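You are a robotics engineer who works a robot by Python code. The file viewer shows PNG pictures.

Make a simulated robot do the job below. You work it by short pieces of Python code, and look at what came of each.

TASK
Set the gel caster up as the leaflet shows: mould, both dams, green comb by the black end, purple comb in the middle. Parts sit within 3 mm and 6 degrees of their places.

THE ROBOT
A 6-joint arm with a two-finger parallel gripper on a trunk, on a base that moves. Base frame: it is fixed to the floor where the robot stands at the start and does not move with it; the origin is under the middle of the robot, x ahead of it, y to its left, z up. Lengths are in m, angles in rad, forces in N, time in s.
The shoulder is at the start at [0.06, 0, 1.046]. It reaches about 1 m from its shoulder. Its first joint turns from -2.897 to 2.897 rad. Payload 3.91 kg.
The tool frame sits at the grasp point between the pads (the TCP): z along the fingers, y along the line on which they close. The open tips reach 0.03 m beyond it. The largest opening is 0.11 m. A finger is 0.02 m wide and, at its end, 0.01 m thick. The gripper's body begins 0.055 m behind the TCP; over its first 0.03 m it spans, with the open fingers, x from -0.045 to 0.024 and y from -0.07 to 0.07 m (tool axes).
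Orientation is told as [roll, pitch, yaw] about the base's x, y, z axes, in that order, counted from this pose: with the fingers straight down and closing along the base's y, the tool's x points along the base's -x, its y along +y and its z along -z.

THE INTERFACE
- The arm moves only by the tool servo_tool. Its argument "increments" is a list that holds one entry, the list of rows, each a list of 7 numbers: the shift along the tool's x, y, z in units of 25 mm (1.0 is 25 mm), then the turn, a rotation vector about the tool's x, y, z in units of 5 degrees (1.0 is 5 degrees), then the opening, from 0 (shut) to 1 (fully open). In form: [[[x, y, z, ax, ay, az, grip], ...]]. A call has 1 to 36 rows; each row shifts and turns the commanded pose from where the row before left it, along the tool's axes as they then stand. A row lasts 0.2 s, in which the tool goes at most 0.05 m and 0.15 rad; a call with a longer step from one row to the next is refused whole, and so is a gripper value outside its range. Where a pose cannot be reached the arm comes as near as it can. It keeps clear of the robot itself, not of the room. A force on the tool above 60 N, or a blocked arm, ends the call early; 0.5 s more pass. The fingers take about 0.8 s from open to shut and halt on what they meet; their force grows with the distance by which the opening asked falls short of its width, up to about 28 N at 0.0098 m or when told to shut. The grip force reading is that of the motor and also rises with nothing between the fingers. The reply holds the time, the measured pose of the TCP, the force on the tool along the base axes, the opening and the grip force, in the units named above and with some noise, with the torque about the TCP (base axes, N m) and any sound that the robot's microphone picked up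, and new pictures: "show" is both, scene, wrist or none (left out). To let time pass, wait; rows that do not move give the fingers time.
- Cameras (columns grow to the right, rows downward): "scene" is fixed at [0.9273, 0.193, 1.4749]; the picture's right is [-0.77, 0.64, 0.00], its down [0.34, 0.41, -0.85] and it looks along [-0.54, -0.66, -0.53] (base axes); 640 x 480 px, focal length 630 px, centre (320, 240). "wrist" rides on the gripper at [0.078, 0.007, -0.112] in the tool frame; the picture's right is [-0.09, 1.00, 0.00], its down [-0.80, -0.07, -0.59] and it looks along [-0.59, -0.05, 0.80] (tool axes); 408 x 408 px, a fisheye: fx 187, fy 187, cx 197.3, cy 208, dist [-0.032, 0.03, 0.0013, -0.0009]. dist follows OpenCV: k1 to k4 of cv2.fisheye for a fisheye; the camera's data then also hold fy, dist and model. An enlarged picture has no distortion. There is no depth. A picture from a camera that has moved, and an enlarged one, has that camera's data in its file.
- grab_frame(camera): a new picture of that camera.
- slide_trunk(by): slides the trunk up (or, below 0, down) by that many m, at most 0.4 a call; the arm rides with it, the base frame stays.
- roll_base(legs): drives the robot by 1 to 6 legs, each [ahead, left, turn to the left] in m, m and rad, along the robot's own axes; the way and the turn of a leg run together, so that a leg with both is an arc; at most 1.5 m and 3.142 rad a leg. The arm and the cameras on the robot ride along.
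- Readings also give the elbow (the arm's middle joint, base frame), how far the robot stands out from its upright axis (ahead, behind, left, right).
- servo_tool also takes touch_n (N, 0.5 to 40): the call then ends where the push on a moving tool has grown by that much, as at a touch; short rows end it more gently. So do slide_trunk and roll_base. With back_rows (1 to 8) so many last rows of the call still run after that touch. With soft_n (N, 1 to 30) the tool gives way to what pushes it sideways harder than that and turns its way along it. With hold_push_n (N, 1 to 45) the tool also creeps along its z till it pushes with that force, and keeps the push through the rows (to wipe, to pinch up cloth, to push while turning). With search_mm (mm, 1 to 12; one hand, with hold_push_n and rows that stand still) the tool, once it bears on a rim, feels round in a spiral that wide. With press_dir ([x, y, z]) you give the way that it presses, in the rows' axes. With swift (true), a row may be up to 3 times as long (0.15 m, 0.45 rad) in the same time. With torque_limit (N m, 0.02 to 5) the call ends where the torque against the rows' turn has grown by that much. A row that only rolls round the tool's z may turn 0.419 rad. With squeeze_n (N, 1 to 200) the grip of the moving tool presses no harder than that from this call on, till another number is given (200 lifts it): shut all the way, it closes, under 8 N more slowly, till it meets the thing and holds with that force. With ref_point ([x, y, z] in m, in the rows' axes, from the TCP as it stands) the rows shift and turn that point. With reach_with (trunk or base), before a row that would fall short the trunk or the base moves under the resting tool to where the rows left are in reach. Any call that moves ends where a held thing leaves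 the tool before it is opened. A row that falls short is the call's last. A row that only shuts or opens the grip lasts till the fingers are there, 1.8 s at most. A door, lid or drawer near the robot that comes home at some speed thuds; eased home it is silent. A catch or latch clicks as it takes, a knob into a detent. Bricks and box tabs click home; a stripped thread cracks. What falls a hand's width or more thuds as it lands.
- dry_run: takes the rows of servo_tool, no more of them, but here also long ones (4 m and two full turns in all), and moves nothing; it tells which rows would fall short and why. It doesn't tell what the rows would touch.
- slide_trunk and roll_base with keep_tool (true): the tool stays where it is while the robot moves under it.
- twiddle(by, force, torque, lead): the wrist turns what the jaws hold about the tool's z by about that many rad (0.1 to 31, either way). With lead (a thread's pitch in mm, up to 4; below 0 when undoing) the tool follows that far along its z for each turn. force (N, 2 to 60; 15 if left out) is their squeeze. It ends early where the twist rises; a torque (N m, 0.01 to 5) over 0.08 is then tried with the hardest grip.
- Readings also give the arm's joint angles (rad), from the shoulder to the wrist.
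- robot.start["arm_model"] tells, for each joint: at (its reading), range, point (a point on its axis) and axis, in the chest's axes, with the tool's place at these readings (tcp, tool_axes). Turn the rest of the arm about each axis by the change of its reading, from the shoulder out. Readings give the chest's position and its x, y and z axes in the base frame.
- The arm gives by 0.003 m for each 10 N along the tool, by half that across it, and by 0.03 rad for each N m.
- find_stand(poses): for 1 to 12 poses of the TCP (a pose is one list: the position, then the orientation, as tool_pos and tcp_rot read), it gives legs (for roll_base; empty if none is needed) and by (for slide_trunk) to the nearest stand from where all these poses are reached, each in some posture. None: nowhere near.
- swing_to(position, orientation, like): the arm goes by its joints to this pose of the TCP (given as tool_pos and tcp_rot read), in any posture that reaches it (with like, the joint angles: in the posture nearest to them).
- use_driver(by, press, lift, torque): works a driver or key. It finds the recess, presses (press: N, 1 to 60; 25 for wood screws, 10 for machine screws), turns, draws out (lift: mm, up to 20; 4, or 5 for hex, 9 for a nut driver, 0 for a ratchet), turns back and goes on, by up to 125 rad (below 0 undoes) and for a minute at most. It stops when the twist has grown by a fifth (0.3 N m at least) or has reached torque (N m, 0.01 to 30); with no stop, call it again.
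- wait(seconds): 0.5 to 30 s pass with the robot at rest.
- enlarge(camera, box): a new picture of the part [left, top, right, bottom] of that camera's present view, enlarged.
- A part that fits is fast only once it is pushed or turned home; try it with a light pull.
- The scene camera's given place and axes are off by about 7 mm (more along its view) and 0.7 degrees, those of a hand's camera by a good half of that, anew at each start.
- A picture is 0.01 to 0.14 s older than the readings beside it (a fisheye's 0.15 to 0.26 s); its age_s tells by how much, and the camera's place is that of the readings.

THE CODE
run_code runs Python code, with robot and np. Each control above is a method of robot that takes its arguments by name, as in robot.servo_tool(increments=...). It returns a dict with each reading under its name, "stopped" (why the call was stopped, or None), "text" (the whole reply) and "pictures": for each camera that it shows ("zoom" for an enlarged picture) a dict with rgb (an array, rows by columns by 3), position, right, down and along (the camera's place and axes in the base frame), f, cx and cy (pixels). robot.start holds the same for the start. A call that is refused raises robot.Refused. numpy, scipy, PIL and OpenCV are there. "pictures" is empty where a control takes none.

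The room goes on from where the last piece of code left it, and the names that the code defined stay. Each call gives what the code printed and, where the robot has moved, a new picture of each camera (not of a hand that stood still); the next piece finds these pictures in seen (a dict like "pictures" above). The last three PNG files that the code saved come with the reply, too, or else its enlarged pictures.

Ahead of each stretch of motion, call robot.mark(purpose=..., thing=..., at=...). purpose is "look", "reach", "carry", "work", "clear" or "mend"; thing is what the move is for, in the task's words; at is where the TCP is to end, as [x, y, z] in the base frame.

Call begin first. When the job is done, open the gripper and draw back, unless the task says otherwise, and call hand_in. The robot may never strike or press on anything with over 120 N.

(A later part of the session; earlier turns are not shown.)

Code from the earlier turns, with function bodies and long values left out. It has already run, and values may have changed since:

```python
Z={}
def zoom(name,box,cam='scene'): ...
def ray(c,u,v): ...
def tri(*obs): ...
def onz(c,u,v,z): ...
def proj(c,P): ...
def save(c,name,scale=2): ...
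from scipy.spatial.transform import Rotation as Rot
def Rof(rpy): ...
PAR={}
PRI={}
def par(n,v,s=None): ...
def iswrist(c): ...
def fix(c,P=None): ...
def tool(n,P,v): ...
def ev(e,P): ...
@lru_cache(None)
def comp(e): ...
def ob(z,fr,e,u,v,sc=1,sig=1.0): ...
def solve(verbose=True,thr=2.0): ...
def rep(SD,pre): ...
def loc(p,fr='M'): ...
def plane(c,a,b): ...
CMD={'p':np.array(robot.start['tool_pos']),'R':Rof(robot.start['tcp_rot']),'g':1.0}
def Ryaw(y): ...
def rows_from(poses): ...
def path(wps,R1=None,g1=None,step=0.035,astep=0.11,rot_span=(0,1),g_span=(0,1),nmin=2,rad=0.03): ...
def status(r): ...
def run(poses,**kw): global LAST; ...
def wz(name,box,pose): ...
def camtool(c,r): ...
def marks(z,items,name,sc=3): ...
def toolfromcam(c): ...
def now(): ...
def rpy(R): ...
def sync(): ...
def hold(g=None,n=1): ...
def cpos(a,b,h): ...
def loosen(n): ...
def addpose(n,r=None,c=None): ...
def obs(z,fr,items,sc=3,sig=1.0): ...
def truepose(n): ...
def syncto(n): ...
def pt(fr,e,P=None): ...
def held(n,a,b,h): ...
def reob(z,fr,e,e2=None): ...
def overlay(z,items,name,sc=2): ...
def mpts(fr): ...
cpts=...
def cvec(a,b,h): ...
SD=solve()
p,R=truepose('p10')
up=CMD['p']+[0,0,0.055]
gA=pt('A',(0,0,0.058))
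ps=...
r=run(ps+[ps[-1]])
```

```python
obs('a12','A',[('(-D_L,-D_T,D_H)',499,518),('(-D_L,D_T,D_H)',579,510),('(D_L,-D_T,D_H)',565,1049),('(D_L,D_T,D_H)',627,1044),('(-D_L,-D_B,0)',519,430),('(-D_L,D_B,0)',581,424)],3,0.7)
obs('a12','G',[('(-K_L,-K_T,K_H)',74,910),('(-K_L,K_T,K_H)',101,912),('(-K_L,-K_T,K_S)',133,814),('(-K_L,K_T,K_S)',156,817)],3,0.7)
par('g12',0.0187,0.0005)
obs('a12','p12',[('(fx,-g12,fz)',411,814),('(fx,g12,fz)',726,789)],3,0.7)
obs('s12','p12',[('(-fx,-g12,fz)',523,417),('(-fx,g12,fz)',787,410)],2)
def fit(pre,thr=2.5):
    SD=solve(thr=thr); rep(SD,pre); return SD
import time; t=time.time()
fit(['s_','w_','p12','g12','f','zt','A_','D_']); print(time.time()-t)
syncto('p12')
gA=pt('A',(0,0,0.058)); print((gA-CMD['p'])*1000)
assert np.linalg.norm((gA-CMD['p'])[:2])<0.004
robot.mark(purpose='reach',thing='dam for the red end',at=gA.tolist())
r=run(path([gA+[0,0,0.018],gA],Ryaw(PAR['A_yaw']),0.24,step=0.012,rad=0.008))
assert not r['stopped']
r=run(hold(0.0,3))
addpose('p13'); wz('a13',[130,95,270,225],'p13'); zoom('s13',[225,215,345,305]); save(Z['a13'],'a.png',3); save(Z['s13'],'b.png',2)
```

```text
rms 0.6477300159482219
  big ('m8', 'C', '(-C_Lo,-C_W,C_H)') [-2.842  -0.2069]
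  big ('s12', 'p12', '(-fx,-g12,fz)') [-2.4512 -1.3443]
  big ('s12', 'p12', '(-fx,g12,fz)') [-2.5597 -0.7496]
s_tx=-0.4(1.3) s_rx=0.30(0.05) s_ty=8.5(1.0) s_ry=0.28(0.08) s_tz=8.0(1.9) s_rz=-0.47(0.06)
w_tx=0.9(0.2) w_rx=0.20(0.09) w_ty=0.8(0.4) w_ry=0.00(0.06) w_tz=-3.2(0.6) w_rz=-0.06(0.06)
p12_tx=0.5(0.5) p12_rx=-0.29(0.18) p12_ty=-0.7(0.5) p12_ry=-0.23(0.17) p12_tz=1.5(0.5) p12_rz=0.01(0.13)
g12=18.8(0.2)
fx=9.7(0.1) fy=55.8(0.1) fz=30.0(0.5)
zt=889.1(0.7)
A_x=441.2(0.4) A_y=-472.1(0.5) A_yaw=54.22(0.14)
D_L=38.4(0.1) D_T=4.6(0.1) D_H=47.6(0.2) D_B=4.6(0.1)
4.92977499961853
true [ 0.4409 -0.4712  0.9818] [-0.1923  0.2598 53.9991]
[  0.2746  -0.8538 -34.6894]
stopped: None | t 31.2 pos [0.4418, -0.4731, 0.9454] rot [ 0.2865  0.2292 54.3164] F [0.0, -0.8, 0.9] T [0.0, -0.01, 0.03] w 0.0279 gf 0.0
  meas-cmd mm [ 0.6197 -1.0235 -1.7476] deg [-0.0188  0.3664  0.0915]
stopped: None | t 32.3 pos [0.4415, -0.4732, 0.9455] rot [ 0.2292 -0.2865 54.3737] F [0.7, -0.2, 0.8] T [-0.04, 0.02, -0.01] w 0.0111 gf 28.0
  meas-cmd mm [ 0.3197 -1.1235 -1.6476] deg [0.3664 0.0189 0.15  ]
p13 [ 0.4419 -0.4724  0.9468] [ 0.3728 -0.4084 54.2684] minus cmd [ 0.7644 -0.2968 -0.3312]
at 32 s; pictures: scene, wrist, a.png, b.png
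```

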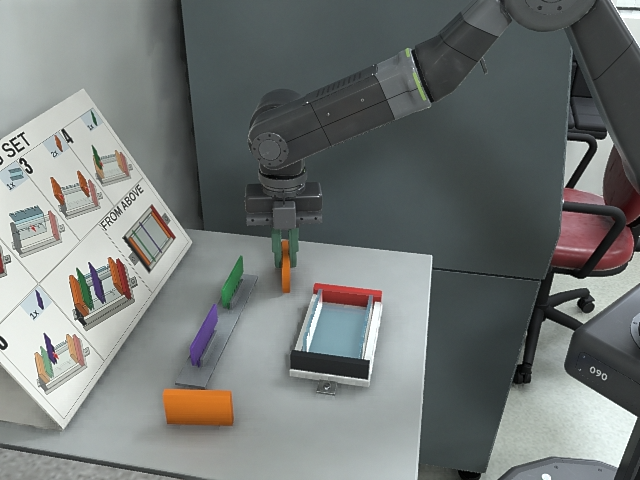

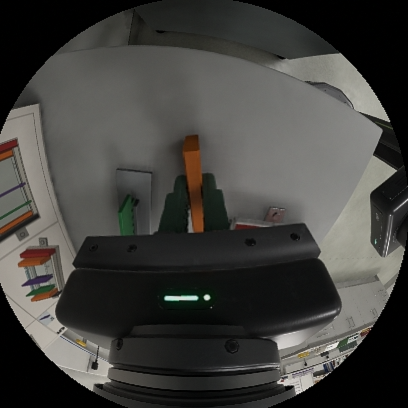

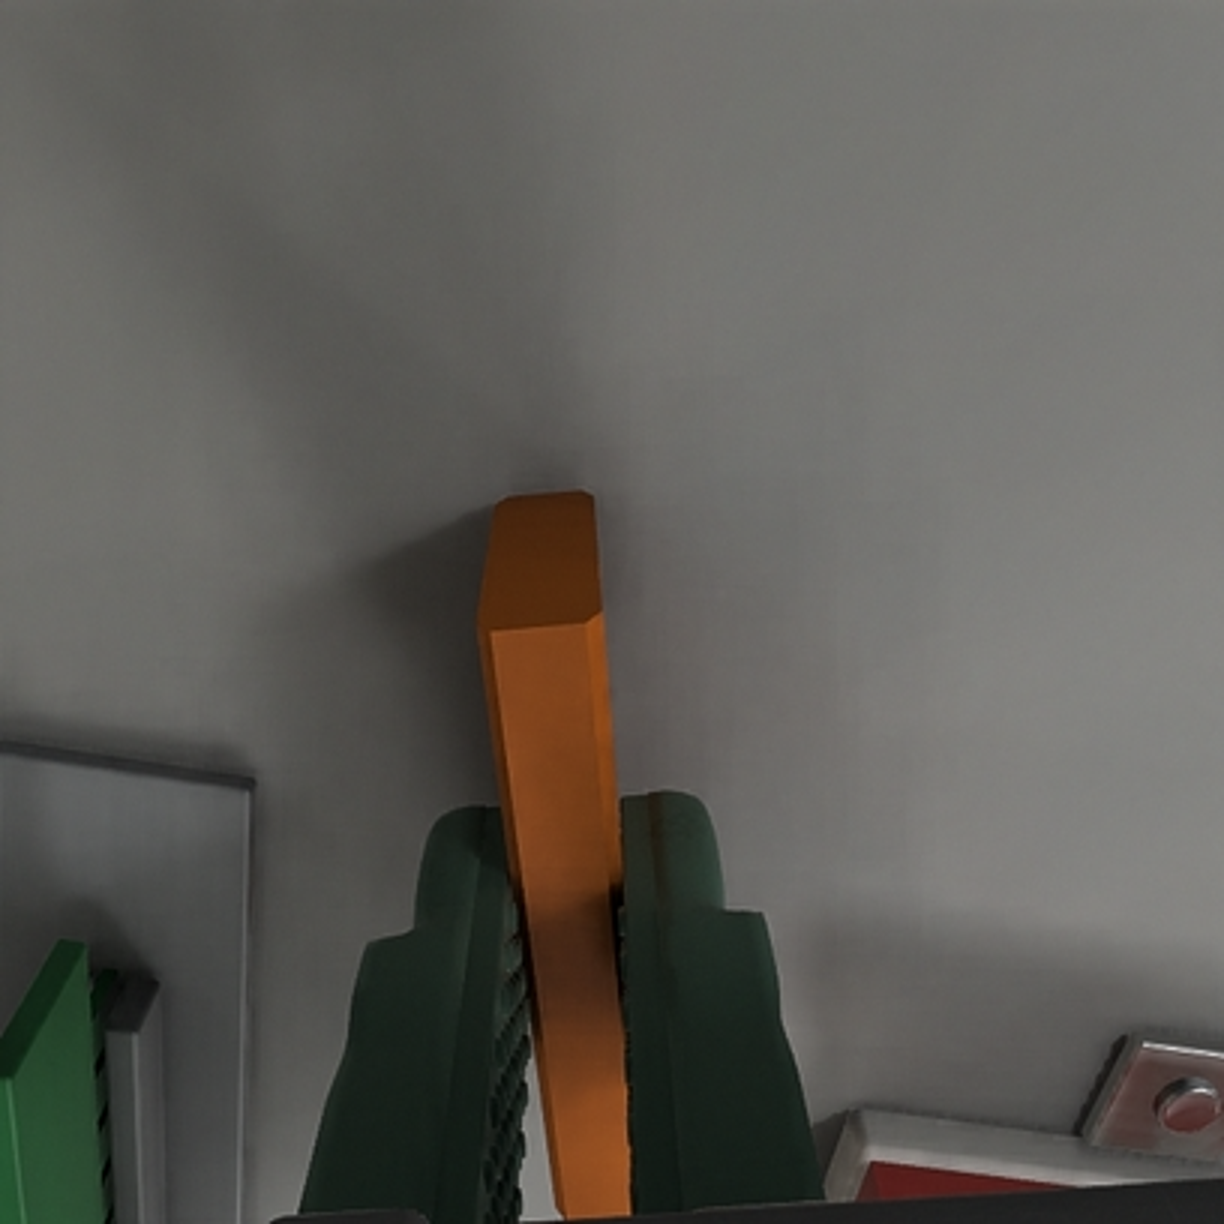

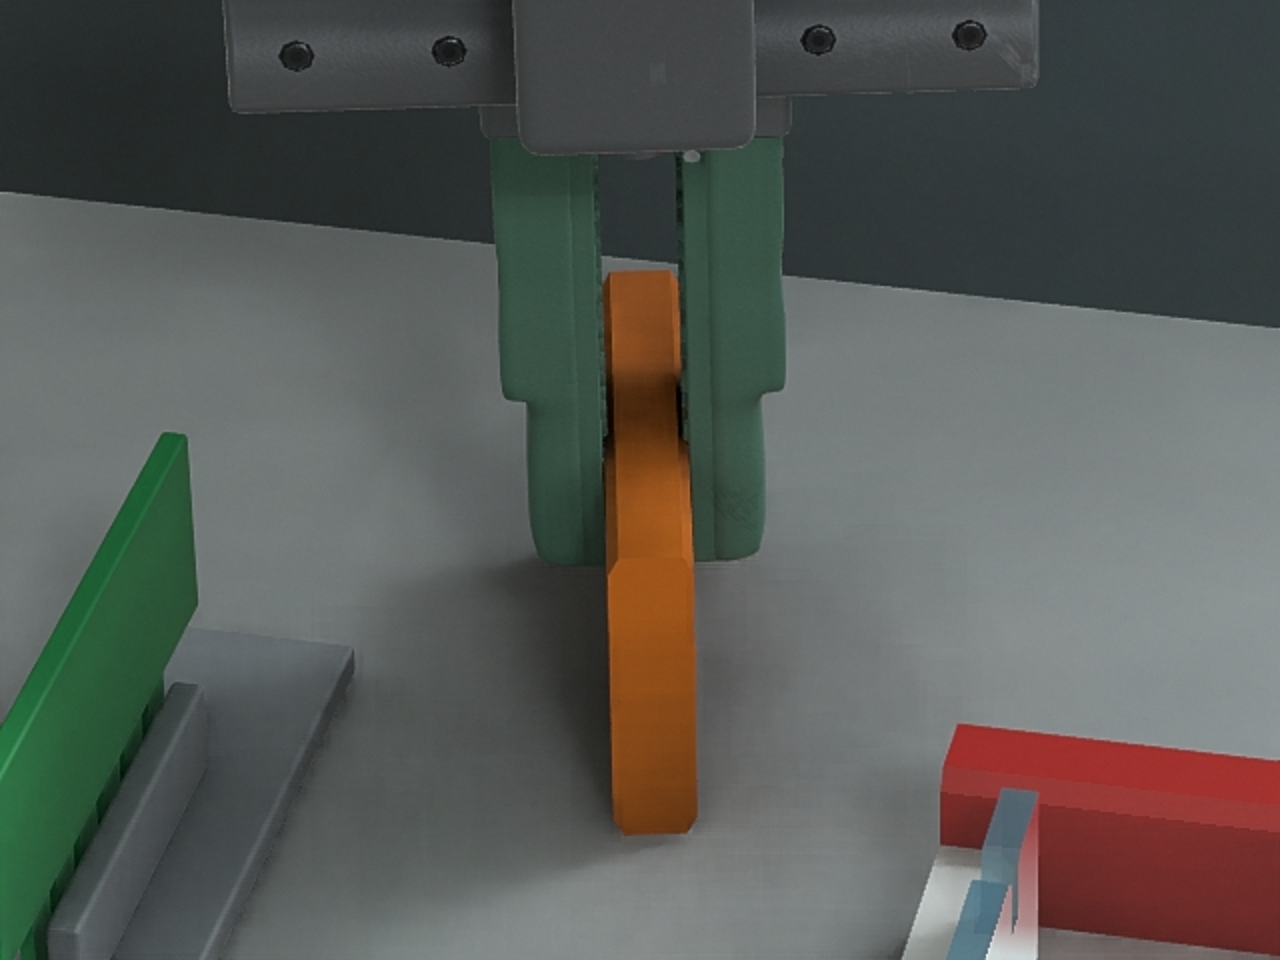

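```python
Rp=Ryaw(PAR['C_yaw']-np.pi/2)
aD=(PAR['M_L']+PAR['C_Li'])/2
robot.mark(purpose='carry',thing='dam for the red end',at=cpos(-aD,0,0.058+PAR['C_F']).tolist())
ps=path([CMD['p']+[0,0,0.068],cpos(-aD,0,0.058+0.068),cpos(-aD,0,0.058+0.050)],Rp,0.0,step=0.022,astep=0.125,rot_span=(0.1,0.93),rad=0.035)
r=run(ps+[ps[-1]])
addpose('p14'); wz('a14',[140,95,280,235],'p14'); zoom('s14',[290,235,410,325]); wz('c14',[160,95,340,235],'p14')
held('H14',-aD,0,0.05)
def dpts(fr): return [(fr,f'({a}D_T,{b}D_L,{h})') for a in '-+' for b in '-+' for h in ['0','D_H']]
marks('a14',dpts('H14'),'a.png');marks('s14',dpts('H14'),'b.png',2);marks('c14',cpts[::4]+mpts('H11')[1::4],'c.png')
```

```text
stopped: None | t 37.2 pos [0.4282, -0.3453, 0.9976] rot [  0.       0.4584 -49.7327] F [-0.6, 0.6, -0.9] T [-0.02, 0.02, 0.02] w 0.0111 gf 28.0
  meas-cmd mm [0.9562 0.2873 0.4524] deg [0.3511 0.2946 0.5322]
p14 [ 0.4283 -0.3465  0.998 ] [  0.0255   0.1412 -49.8182] minus cmd [ 1.0358 -0.9368  0.8566]
a14 H14 (-D_T,-D_L,0) [467.5 961.3]
a14 H14 (-D_T,-D_L,D_H) [ 462.9 1167.4]
a14 H14 (-D_T,+D_L,0) [413.4 448.5]
a14 H14 (-D_T,+D_L,D_H) [390.7 571.6]
a14 H14 (+D_T,-D_L,0) [525.8 957.5]
a14 H14 (+D_T,-D_L,D_H) [ 534.4 1163.3]
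a14 H14 (+D_T,+D_L,0) [487.7 442.3]
a14 H14 (+D_T,+D_L,D_H) [487.7 563.9]
s14 H14 (-D_T,-D_L,0) [329.3 491.5]
s14 H14 (-D_T,-D_L,D_H) [333. 195.]
s14 H14 (-D_T,+D_L,0) [895.2 557.9]
s14 H14 (-D_T,+D_L,D_H) [915.1 259.2]
s14 H14 (+D_T,-D_L,0) [316.5 530.6]
s14 H14 (+D_T,-D_L,D_H) [319.9 232.5]
s14 H14 (+D_T,+D_L,0) [887.2 598. ]
s14 H14 (+D_T,+D_L,D_H) [907.1 297.8]
c14 C (-C_Lo,-C_W,C_H) [143.6 910.2]
c14 C (-C_Lo,+C_W,C_H) [ 81.9 485.7]
c14 C (+C_Lo,-C_W,C_H) [774.7 869.3]
c14 C (+C_Lo,+C_W,C_H) [937.8 410.5]
c14 H11 (-M_L,-M_W,M_H) [236.8 884.8]
c14 H11 (-M_L,+M_W,M_H) [213.6 544.8]
c14 H11 (+M_L,-M_W,M_H) [699.4 854.3]
c14 H11 (+M_L,+M_W,M_H) [804.6 495.1]
at 37 s; pictures: scene, wrist, a.png, b.png, c.png
```

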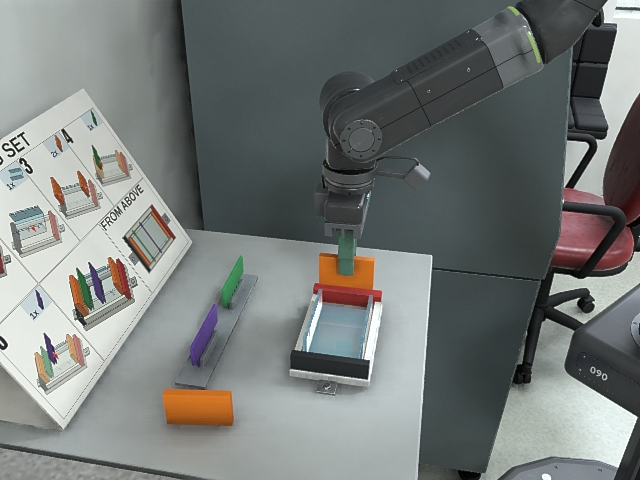

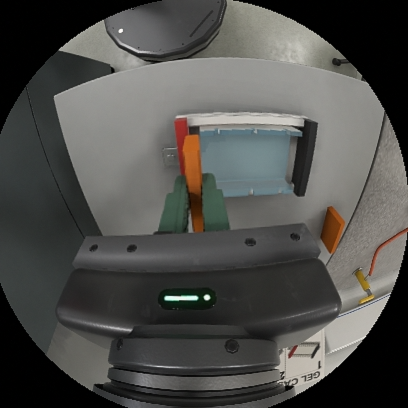

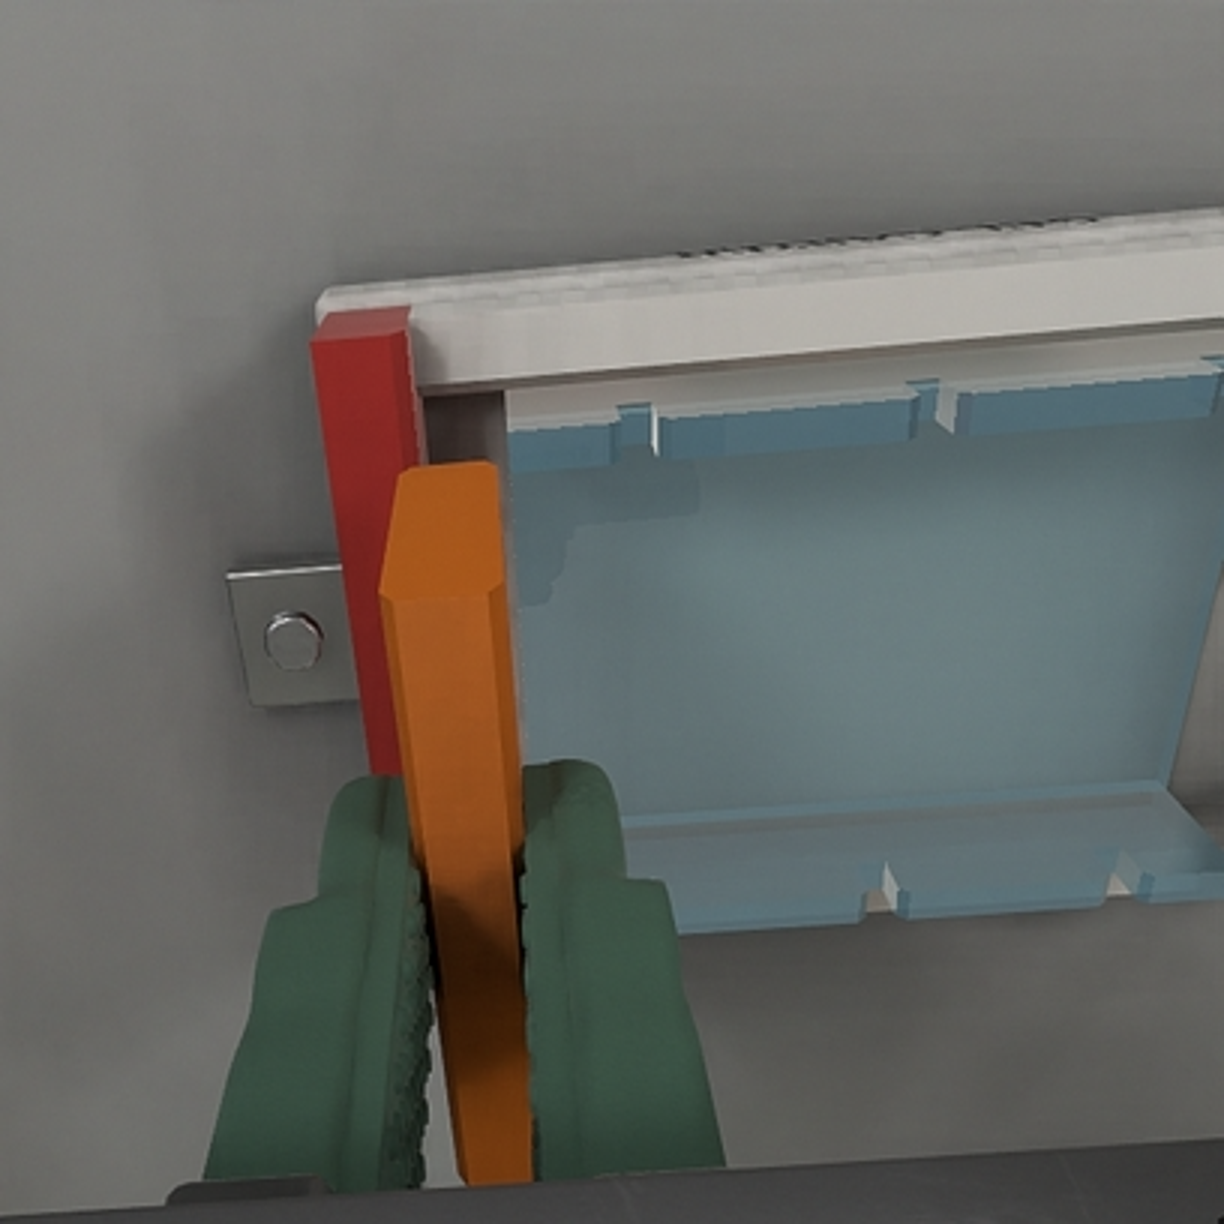

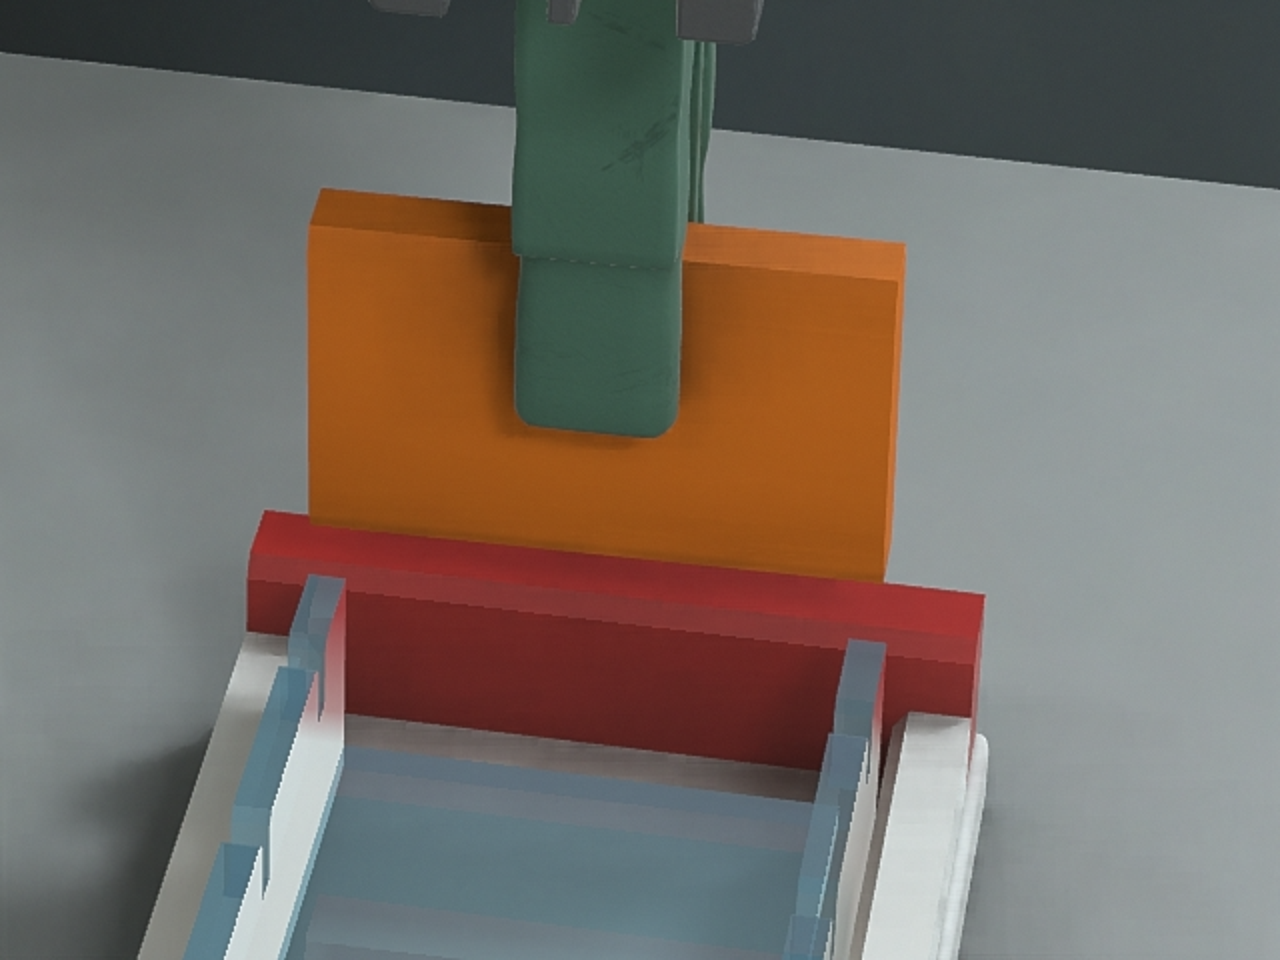

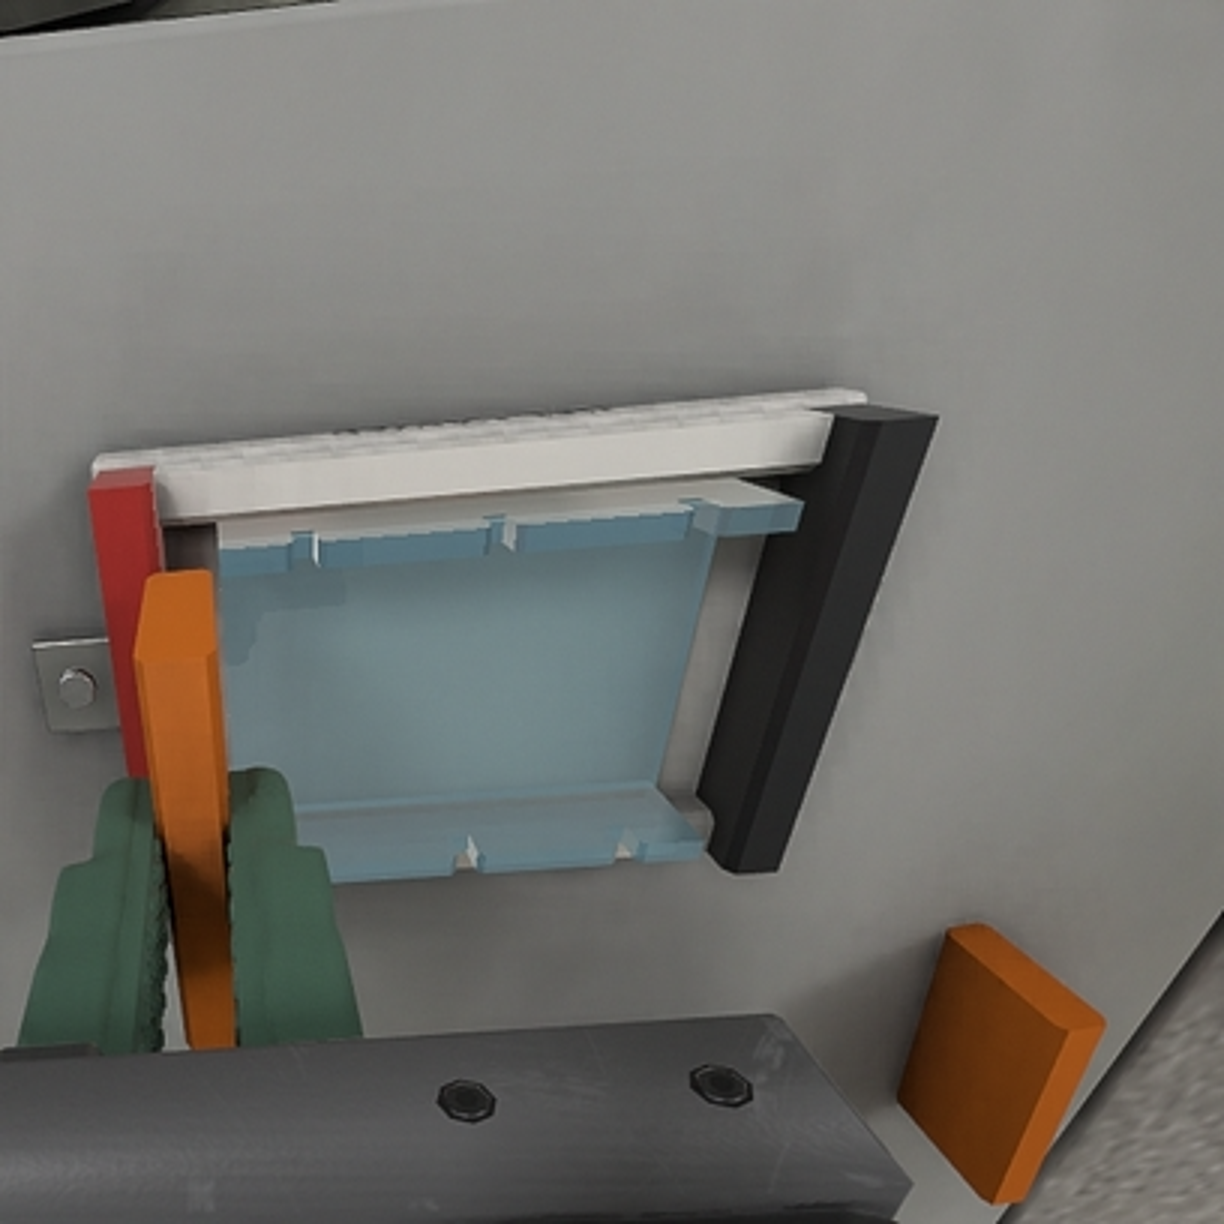

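```python
PRI['H11_h']=(PAR['C_F'],0.0003); PRI['H11_ra']=(0,1e-4); PRI['H11_rb']=(0,1e-4)
obs('a14','H14',[('(-D_T,D_L,D_H)',392,599),('(D_T,D_L,D_H)',489,592),('(-D_B,D_L,0)',413,467),('(D_B,D_L,0)',486,461)],3,0.7)
obs('a14','C',[('(-C_Lo,C_W,C_H)',311,342),('(-C_Lt,C_W,C_H)',390,335),('(-C_Lo,C_W,C_F)',329,313),('(-C_Li,C_W,C_F)',412,306)],3,0.7)
obs('a14','H11',[('(-M_L,M_W,M_H)',508,432)],3,0.7)
obs('c14','C',[('(-C_Lo,C_W,C_H)',89,489),('(C_Lo,C_W,C_H)',939,415),('(C_Lt,C_W,C_H)',884,420),('(C_Lo,-C_W,C_H)',778,871),('(C_Lt,-C_W,C_H)',737,874)],3,0.7)
obs('c14','H11',[('(M_L,M_W,M_H)',805,500),('(M_L,M_Wi,M_H)',796,529),('(M_L,-M_W,M_H)',702,858),('(-M_L,M_W,M_H)',219,549)],3,0.7)
obs('c14','B',[('(D_L,D_T,D_H)',1064,1029),('(D_L,-D_T,D_H)',1106,1025),('(-D_L,D_T,D_H)',993,1205),('(-D_L,-D_T,D_H)',1025,1201)],3,1)
obs('s14','H14',[('(-D_T,-D_L,D_H)',322,188),('(D_T,-D_L,D_H)',310,225),('(-D_T,D_L,D_H)',905,243),('(D_T,D_L,D_H)',898,281),('(D_B,-D_L,0)',310,524),('(D_B,D_L,0)',882,582)],2)
obs('s14','H11',[('(-M_L,-M_W,M_H)',308,575),('(-M_L,-M_Wi,M_H)',345,579),('(-M_L,M_Wi,M_H)',849,640),('(-M_L,M_W,M_H)',886,644)],2)
obs('s14','C',[('(-C_Lo,-C_W,C_H)',264,511),('(-C_Lo,C_W,C_H)',985,595)],2)
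SD=fit(['s_','w_','p14','zt','C_','M_','D_','B_','H11','H14']); print(aD)
```

```text
rms 0.6177193529076386
  big ('m8', 'C', '(-C_Lo,-C_W,C_H)') [-2.809  -0.1804]
  big ('s12', 'p12', '(-fx,-g12,fz)') [-2.4543 -1.3557]
  big ('s12', 'p12', '(-fx,g12,fz)') [-2.5573 -0.7493]
s_tx=-0.5(1.2) s_rx=0.30(0.05) s_ty=8.6(0.9) s_ry=0.28(0.08) s_tz=8.4(1.9) s_rz=-0.47(0.06)
w_tx=0.9(0.2) w_rx=0.23(0.08) w_ty=0.8(0.4) w_ry=0.01(0.06) w_tz=-3.1(0.6) w_rz=-0.07(0.06)
p14_tx=-1.3(0.4) p14_rx=0.12(0.15) p14_ty=-0.1(0.5) p14_ry=0.03(0.11) p14_tz=0.4(0.6) p14_rz=-0.01(0.08)
zt=889.1(0.7)
C_x=474.6(0.4) C_y=-306.3(0.4) C_yaw=39.75(0.09) C_Lo=79.8(0.2) C_W=49.9(0.1) C_H=35.7(0.2) C_Lt=69.8(0.2) C_Li=67.7(0.2) C_Hc=32.4(0.3) C_F=11.8(0.2) C_Wi=39.4(0.2) C_Wt=41.5(0.2) C_Hr=23.6(0.3) C_Hq=20.2(0.3) C_Wr=49.9(0.2)
M_x=468.2(0.5) M_y=-577.9(0.6) M_yaw=39.06(0.12) M_W=38.9(0.1) M_L=55.1(0.1) M_H=31.7(0.2) M_Wi=34.0(0.1) M_F=3.7(0.2)
D_L=38.4(0.1) D_T=4.6(0.1) D_H=47.6(0.2) D_B=4.6(0.1)
B_x=697.5(0.6) B_y=-299.2(0.6) B_yaw=139.05(0.17)
H11_a=-0.3(0.2) H11_b=-0.2(0.2) H11_h=11.8(0.2) H11_ra=-0.00(0.01) H11_rb=0.00(0.01) H11_rz=-0.01(0.13)
H14_a=-62.4(0.4) H14_b=-1.0(0.1) H14_h=51.1(0.3) H14_ra=0.61(0.20) H14_rb=0.13(0.27) H14_rz=0.64(0.37)
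0.061459823862810466
at 37 s; pictures: none, as the robot has not moved
```

```python
def correct(H,pose,a,b,gain=0.8):
    o=pt(H,(0,0,0)); p=tool(pose,PAR,(0,0,0))
    dR=Rot.from_rotvec(-gain*cvec(*[PAR[H+'_r'+k] for k in 'abz'])).as_matrix()
    d=dR@(p-o)-(p-o)+cvec(a-PAR[H+'_a'],b-PAR[H+'_b'],0); print('corr mm',d*1000)
    return CMD['p']+d,dR@CMD['R']
def descend(p1,R1,first,total,step=0.004):
    ps=[(CMD['p']+(p1-CMD['p'])*0.7+[0,0,-first*0.35],R1,CMD['g']),(p1+[0,0,-first],R1,CMD['g'])]
    d=first
    while d<total-1e-6:
        d=min(total,d+(step if total-d>0.007 else 0.0017)); ps.append((p1+[0,0,-d],R1,CMD['g']))
    return ps+[ps[-1]]*2
p1,R1=correct('H14','p14',-0.0616,0)
r=run(descend(p1,R1,0.004,PAR['H14_h']-PAR['C_F']+0.0012),touch_n=6); print(r['text'])
addpose('p15'); wz('a15',[140,85,280,225],'p15'); zoom('s15',[290,250,410,340])
held('H15',-0.0616,0,PAR['C_F'])
marks('a15',dpts('H15'),'a.png'); overlay('s15',dpts('H15')+mpts('H11'),'b.png')
```

```text
corr mm [-0.4372  1.5606 -0.0057]
stopped: None | t 40.4 pos [0.4263, -0.3446, 0.9571] rot [  0.3438  -0.4011 -50.5349] F [1.1, 1.0, 2.8] T [0.04, -0.02, 0.01] w 0.0111 gf 27.9
  meas-cmd mm [-0.5066 -0.5733  0.4776] deg [ 0.2181 -0.1263  0.2416]
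t: 40.4
tool_pos: [0.4263, -0.3446, 0.9571]
tcp_rot: [0.006, -0.007, -0.882]
wrist_force: [1.1, 1.0, 2.8]
mean force: [0.76, 0.68, 2.34]
wrist_torque: [0.04, -0.02, 0.01]
grip_width: 0.0111
grasp_force: 27.9
joint angles: [0.625, 0.677, 0.0, 1.504, 0.003, 0.951, 0.255]
elbow: [0.2474, -0.1341, 1.4115]
joints allow a turn about the tool's z of: [2.618, -3.142]
trunk travel left (down, up): [-0.461, 0.079]
robot x, y, heading: [0.0016, 0.001, -0.003]
stands out: [0.522, 0.28, 0.28, 0.399]
chest position: [0.0005, -0.0014, 1.0454]
chest axes: [[1.0, 0.0, -0.0008], [0.0, 1.0, 0.001], [0.0008, -0.001, 1.0]]
p15 [ 0.426  -0.3439  0.9591] [  0.2498  -0.4126 -50.5714] minus cmd [-0.8517  0.1628  2.514 ]
a15 H15 (-D_T,-D_L,0) [ 471.2 1064.3]
a15 H15 (-D_T,+D_L,0) [412.3 578.4]
a15 H15 (-D_T,+D_L,D_H) [392.  709.3]
a15 H15 (+D_T,-D_L,0) [ 527.4 1059.9]
a15 H15 (+D_T,+D_L,0) [483.8 571.4]
a15 H15 (+D_T,+D_L,D_H) [485.  700.7]
at 40 s; pictures: scene, wrist, a.png, b.png
```

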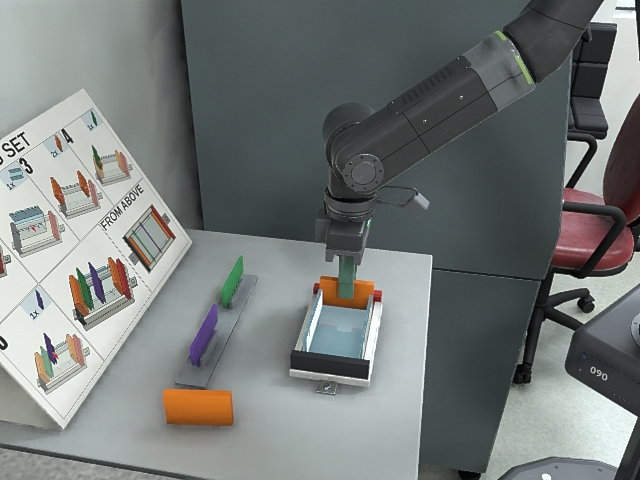

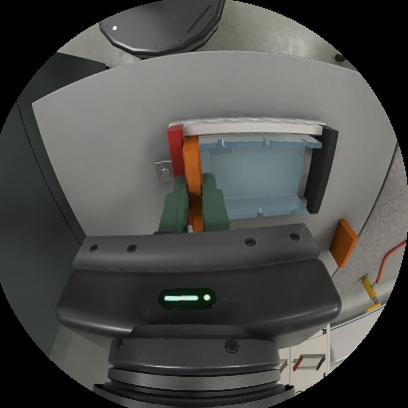

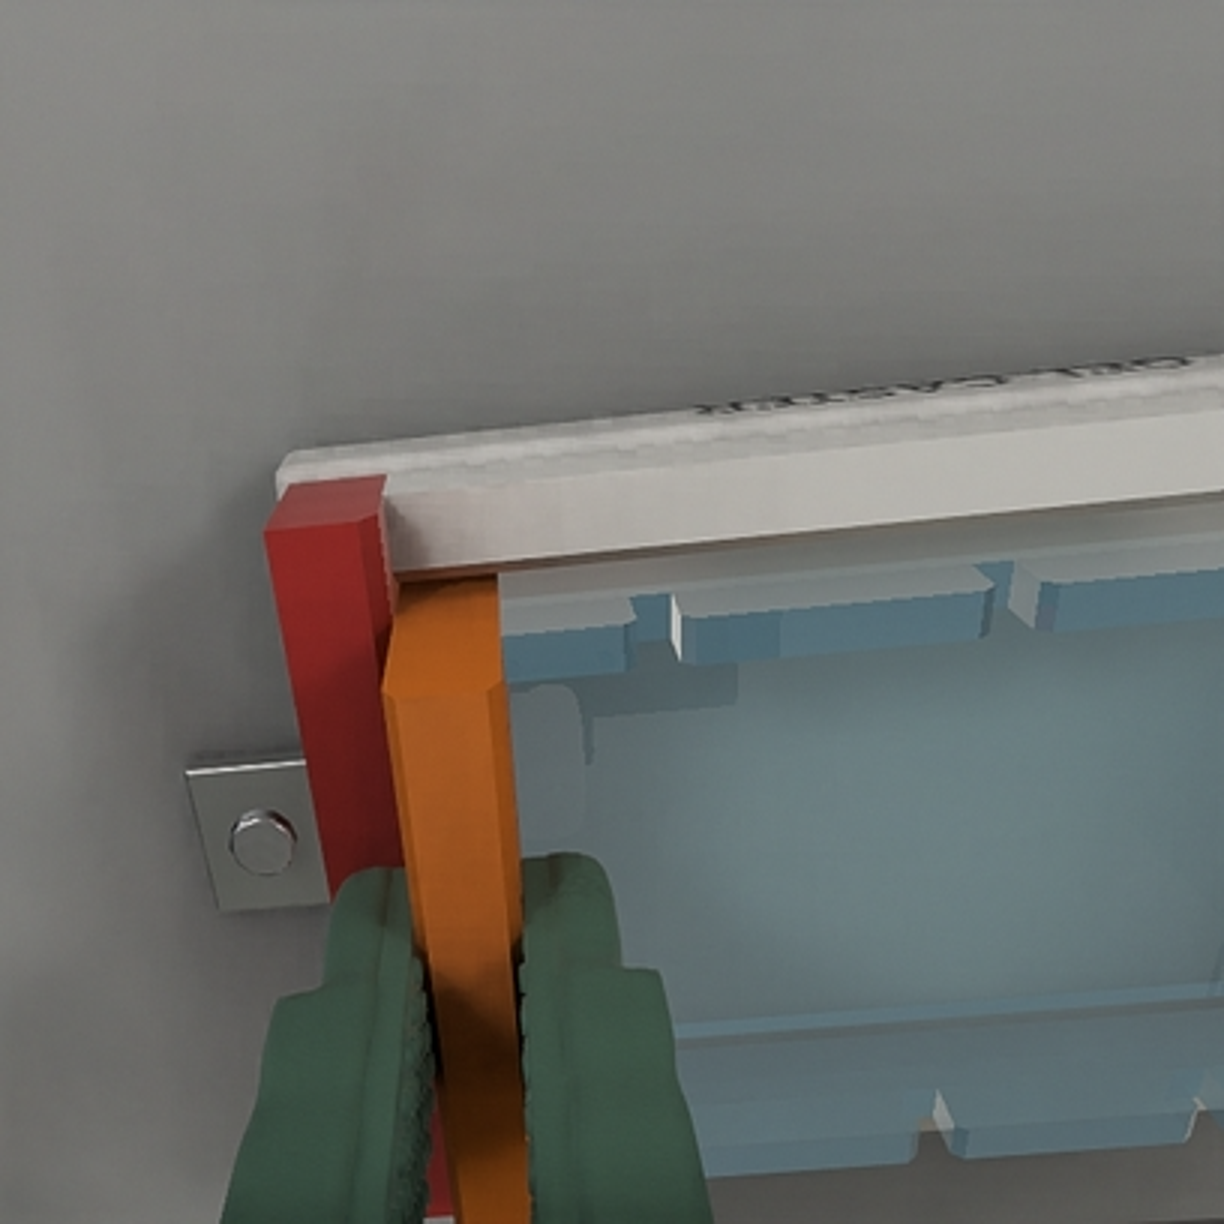

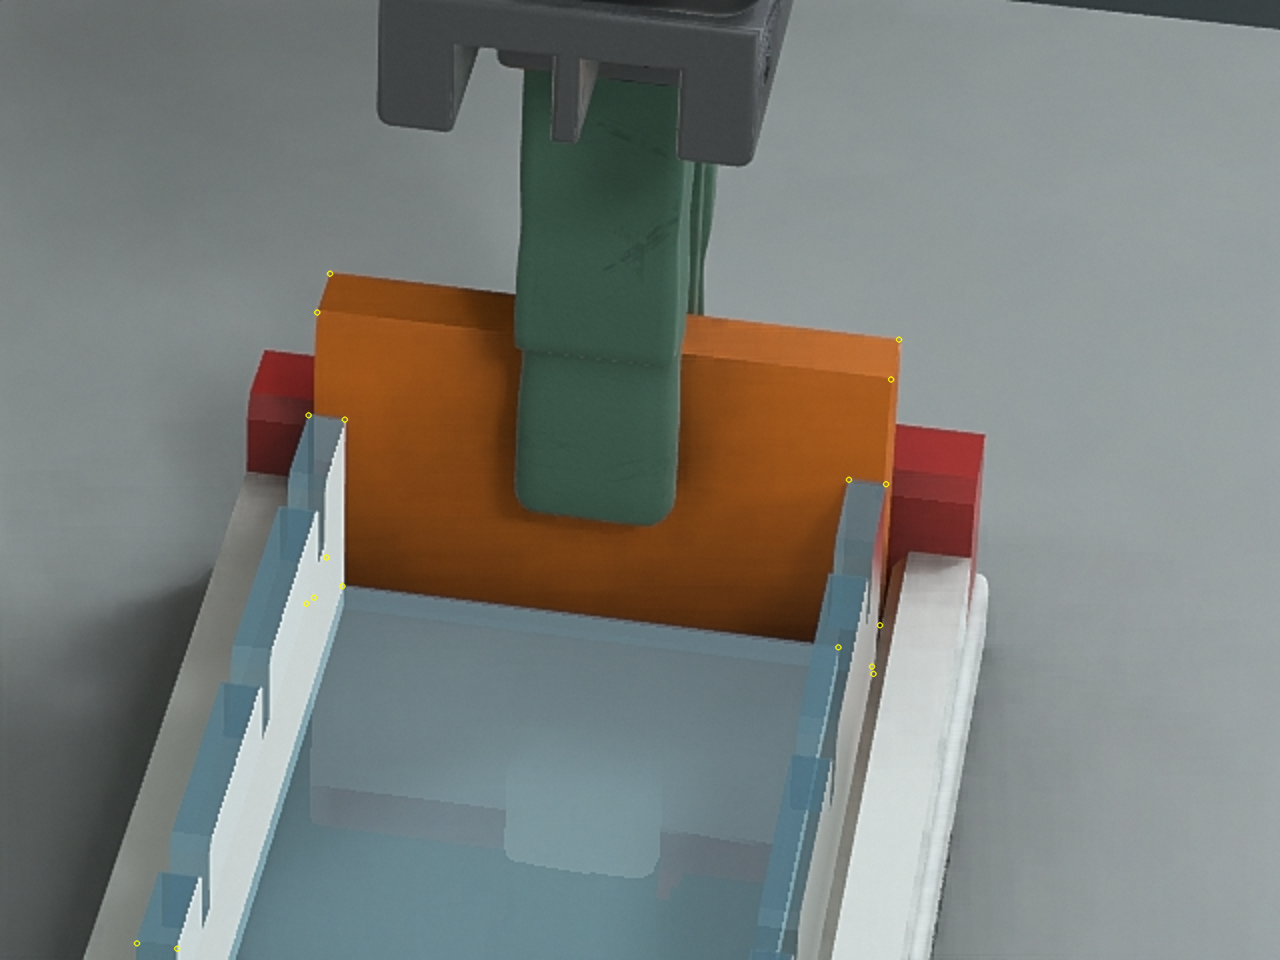

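```python
up=CMD['p']+[0,0,0.048]
robot.mark(purpose='clear',thing='dam at the red end',at=up.tolist())
r=run(hold(0.27))
assert r['grip_width']>0.024
gB=pt('B',(0,0,0.058)); RB=Ryaw(PAR['B_yaw']-np.pi)
robot.mark(purpose='reach',thing='dam for the black end',at=gB.tolist())
ps=path([up,gB+[0,0,0.052],gB+[0,0,0.033]],RB,0.33,step=0.03,rot_span=(0.2,0.9),g_span=(0.2,0.25),rad=0.022)
r=run(ps+[ps[-1]])
addpose('p16'); wz('a16',[130,95,270,225],'p16'); zoom('s16',[140,350,260,440])
marks('a16',[('B',f'({a}D_L,{b}D_T,D_H)') for a in '-+' for b in '-+'],'a.png')
marks('s16',[('p16',f'({a}fx,{b}0.0187,fz)') for a in '-+' for b in '-+'],'b.png',2)
wz('c16',[10,70,170,230],'p16'); marks('c16',cpts[::4]+[(k,f'({a}K_L,K_T,K_H)') for a in '-+' for k in 'GP'],'c.png')
```

```text
stopped: None | t 41.2 pos [0.4281, -0.3456, 0.957] rot [  0.3438  -0.2865 -50.5349] F [-0.5, 0.6, 0.6] T [0.03, -0.02, 0.0] w 0.03 gf 0.1
  meas-cmd mm [ 1.2934 -1.5733  0.3776] deg [ 0.3068 -0.0537  0.2413]
stopped: None | t 44.5 pos [0.697, -0.2985, 0.9809] rot [ -0.1719   0.2865 -40.3935] F [0.1, -0.1, 0.8] T [0.0, 0.0, -0.02] w 0.036 gf 0.2
  meas-cmd mm [-0.499   0.6715  0.8342] deg [0.0563 0.3293 0.559 ]
p16 [ 0.6961 -0.2977  0.98  ] [ -0.0976   0.3078 -40.5396] minus cmd [-1.3552  1.4531 -0.0724]
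a16 B (-D_L,-D_T,D_H) [ 628.2 1067.8]
a16 B (-D_L,+D_T,D_H) [ 566.3 1071.6]
a16 B (+D_L,-D_T,D_H) [588.2 536. ]
a16 B (+D_L,+D_T,D_H) [508.4 542.5]
s16 p16 (-fx,-0.0187,fz) [558.4 240.3]
s16 p16 (-fx,+0.0187,fz) [489.9 493.4]
s16 p16 (+fx,-0.0187,fz) [737.1 243. ]
s16 p16 (+fx,+0.0187,fz) [676.7 496.3]
c16 C (-C_Lo,-C_W,C_H) [ 62.4 604. ]
c16 C (+C_Lo,-C_W,C_H) [764.5 678.2]
c16 G (-K_L,K_T,K_H) [ 283.1 1065.9]
c16 P (-K_L,K_T,K_H) [ 662.5 1092.7]
c16 G (+K_L,K_T,K_H) [ 564.3 1085.6]
c16 P (+K_L,K_T,K_H) [ 926.1 1110.6]
at 45 s; pictures: scene, wrist, a.png, b.png, c.png
```

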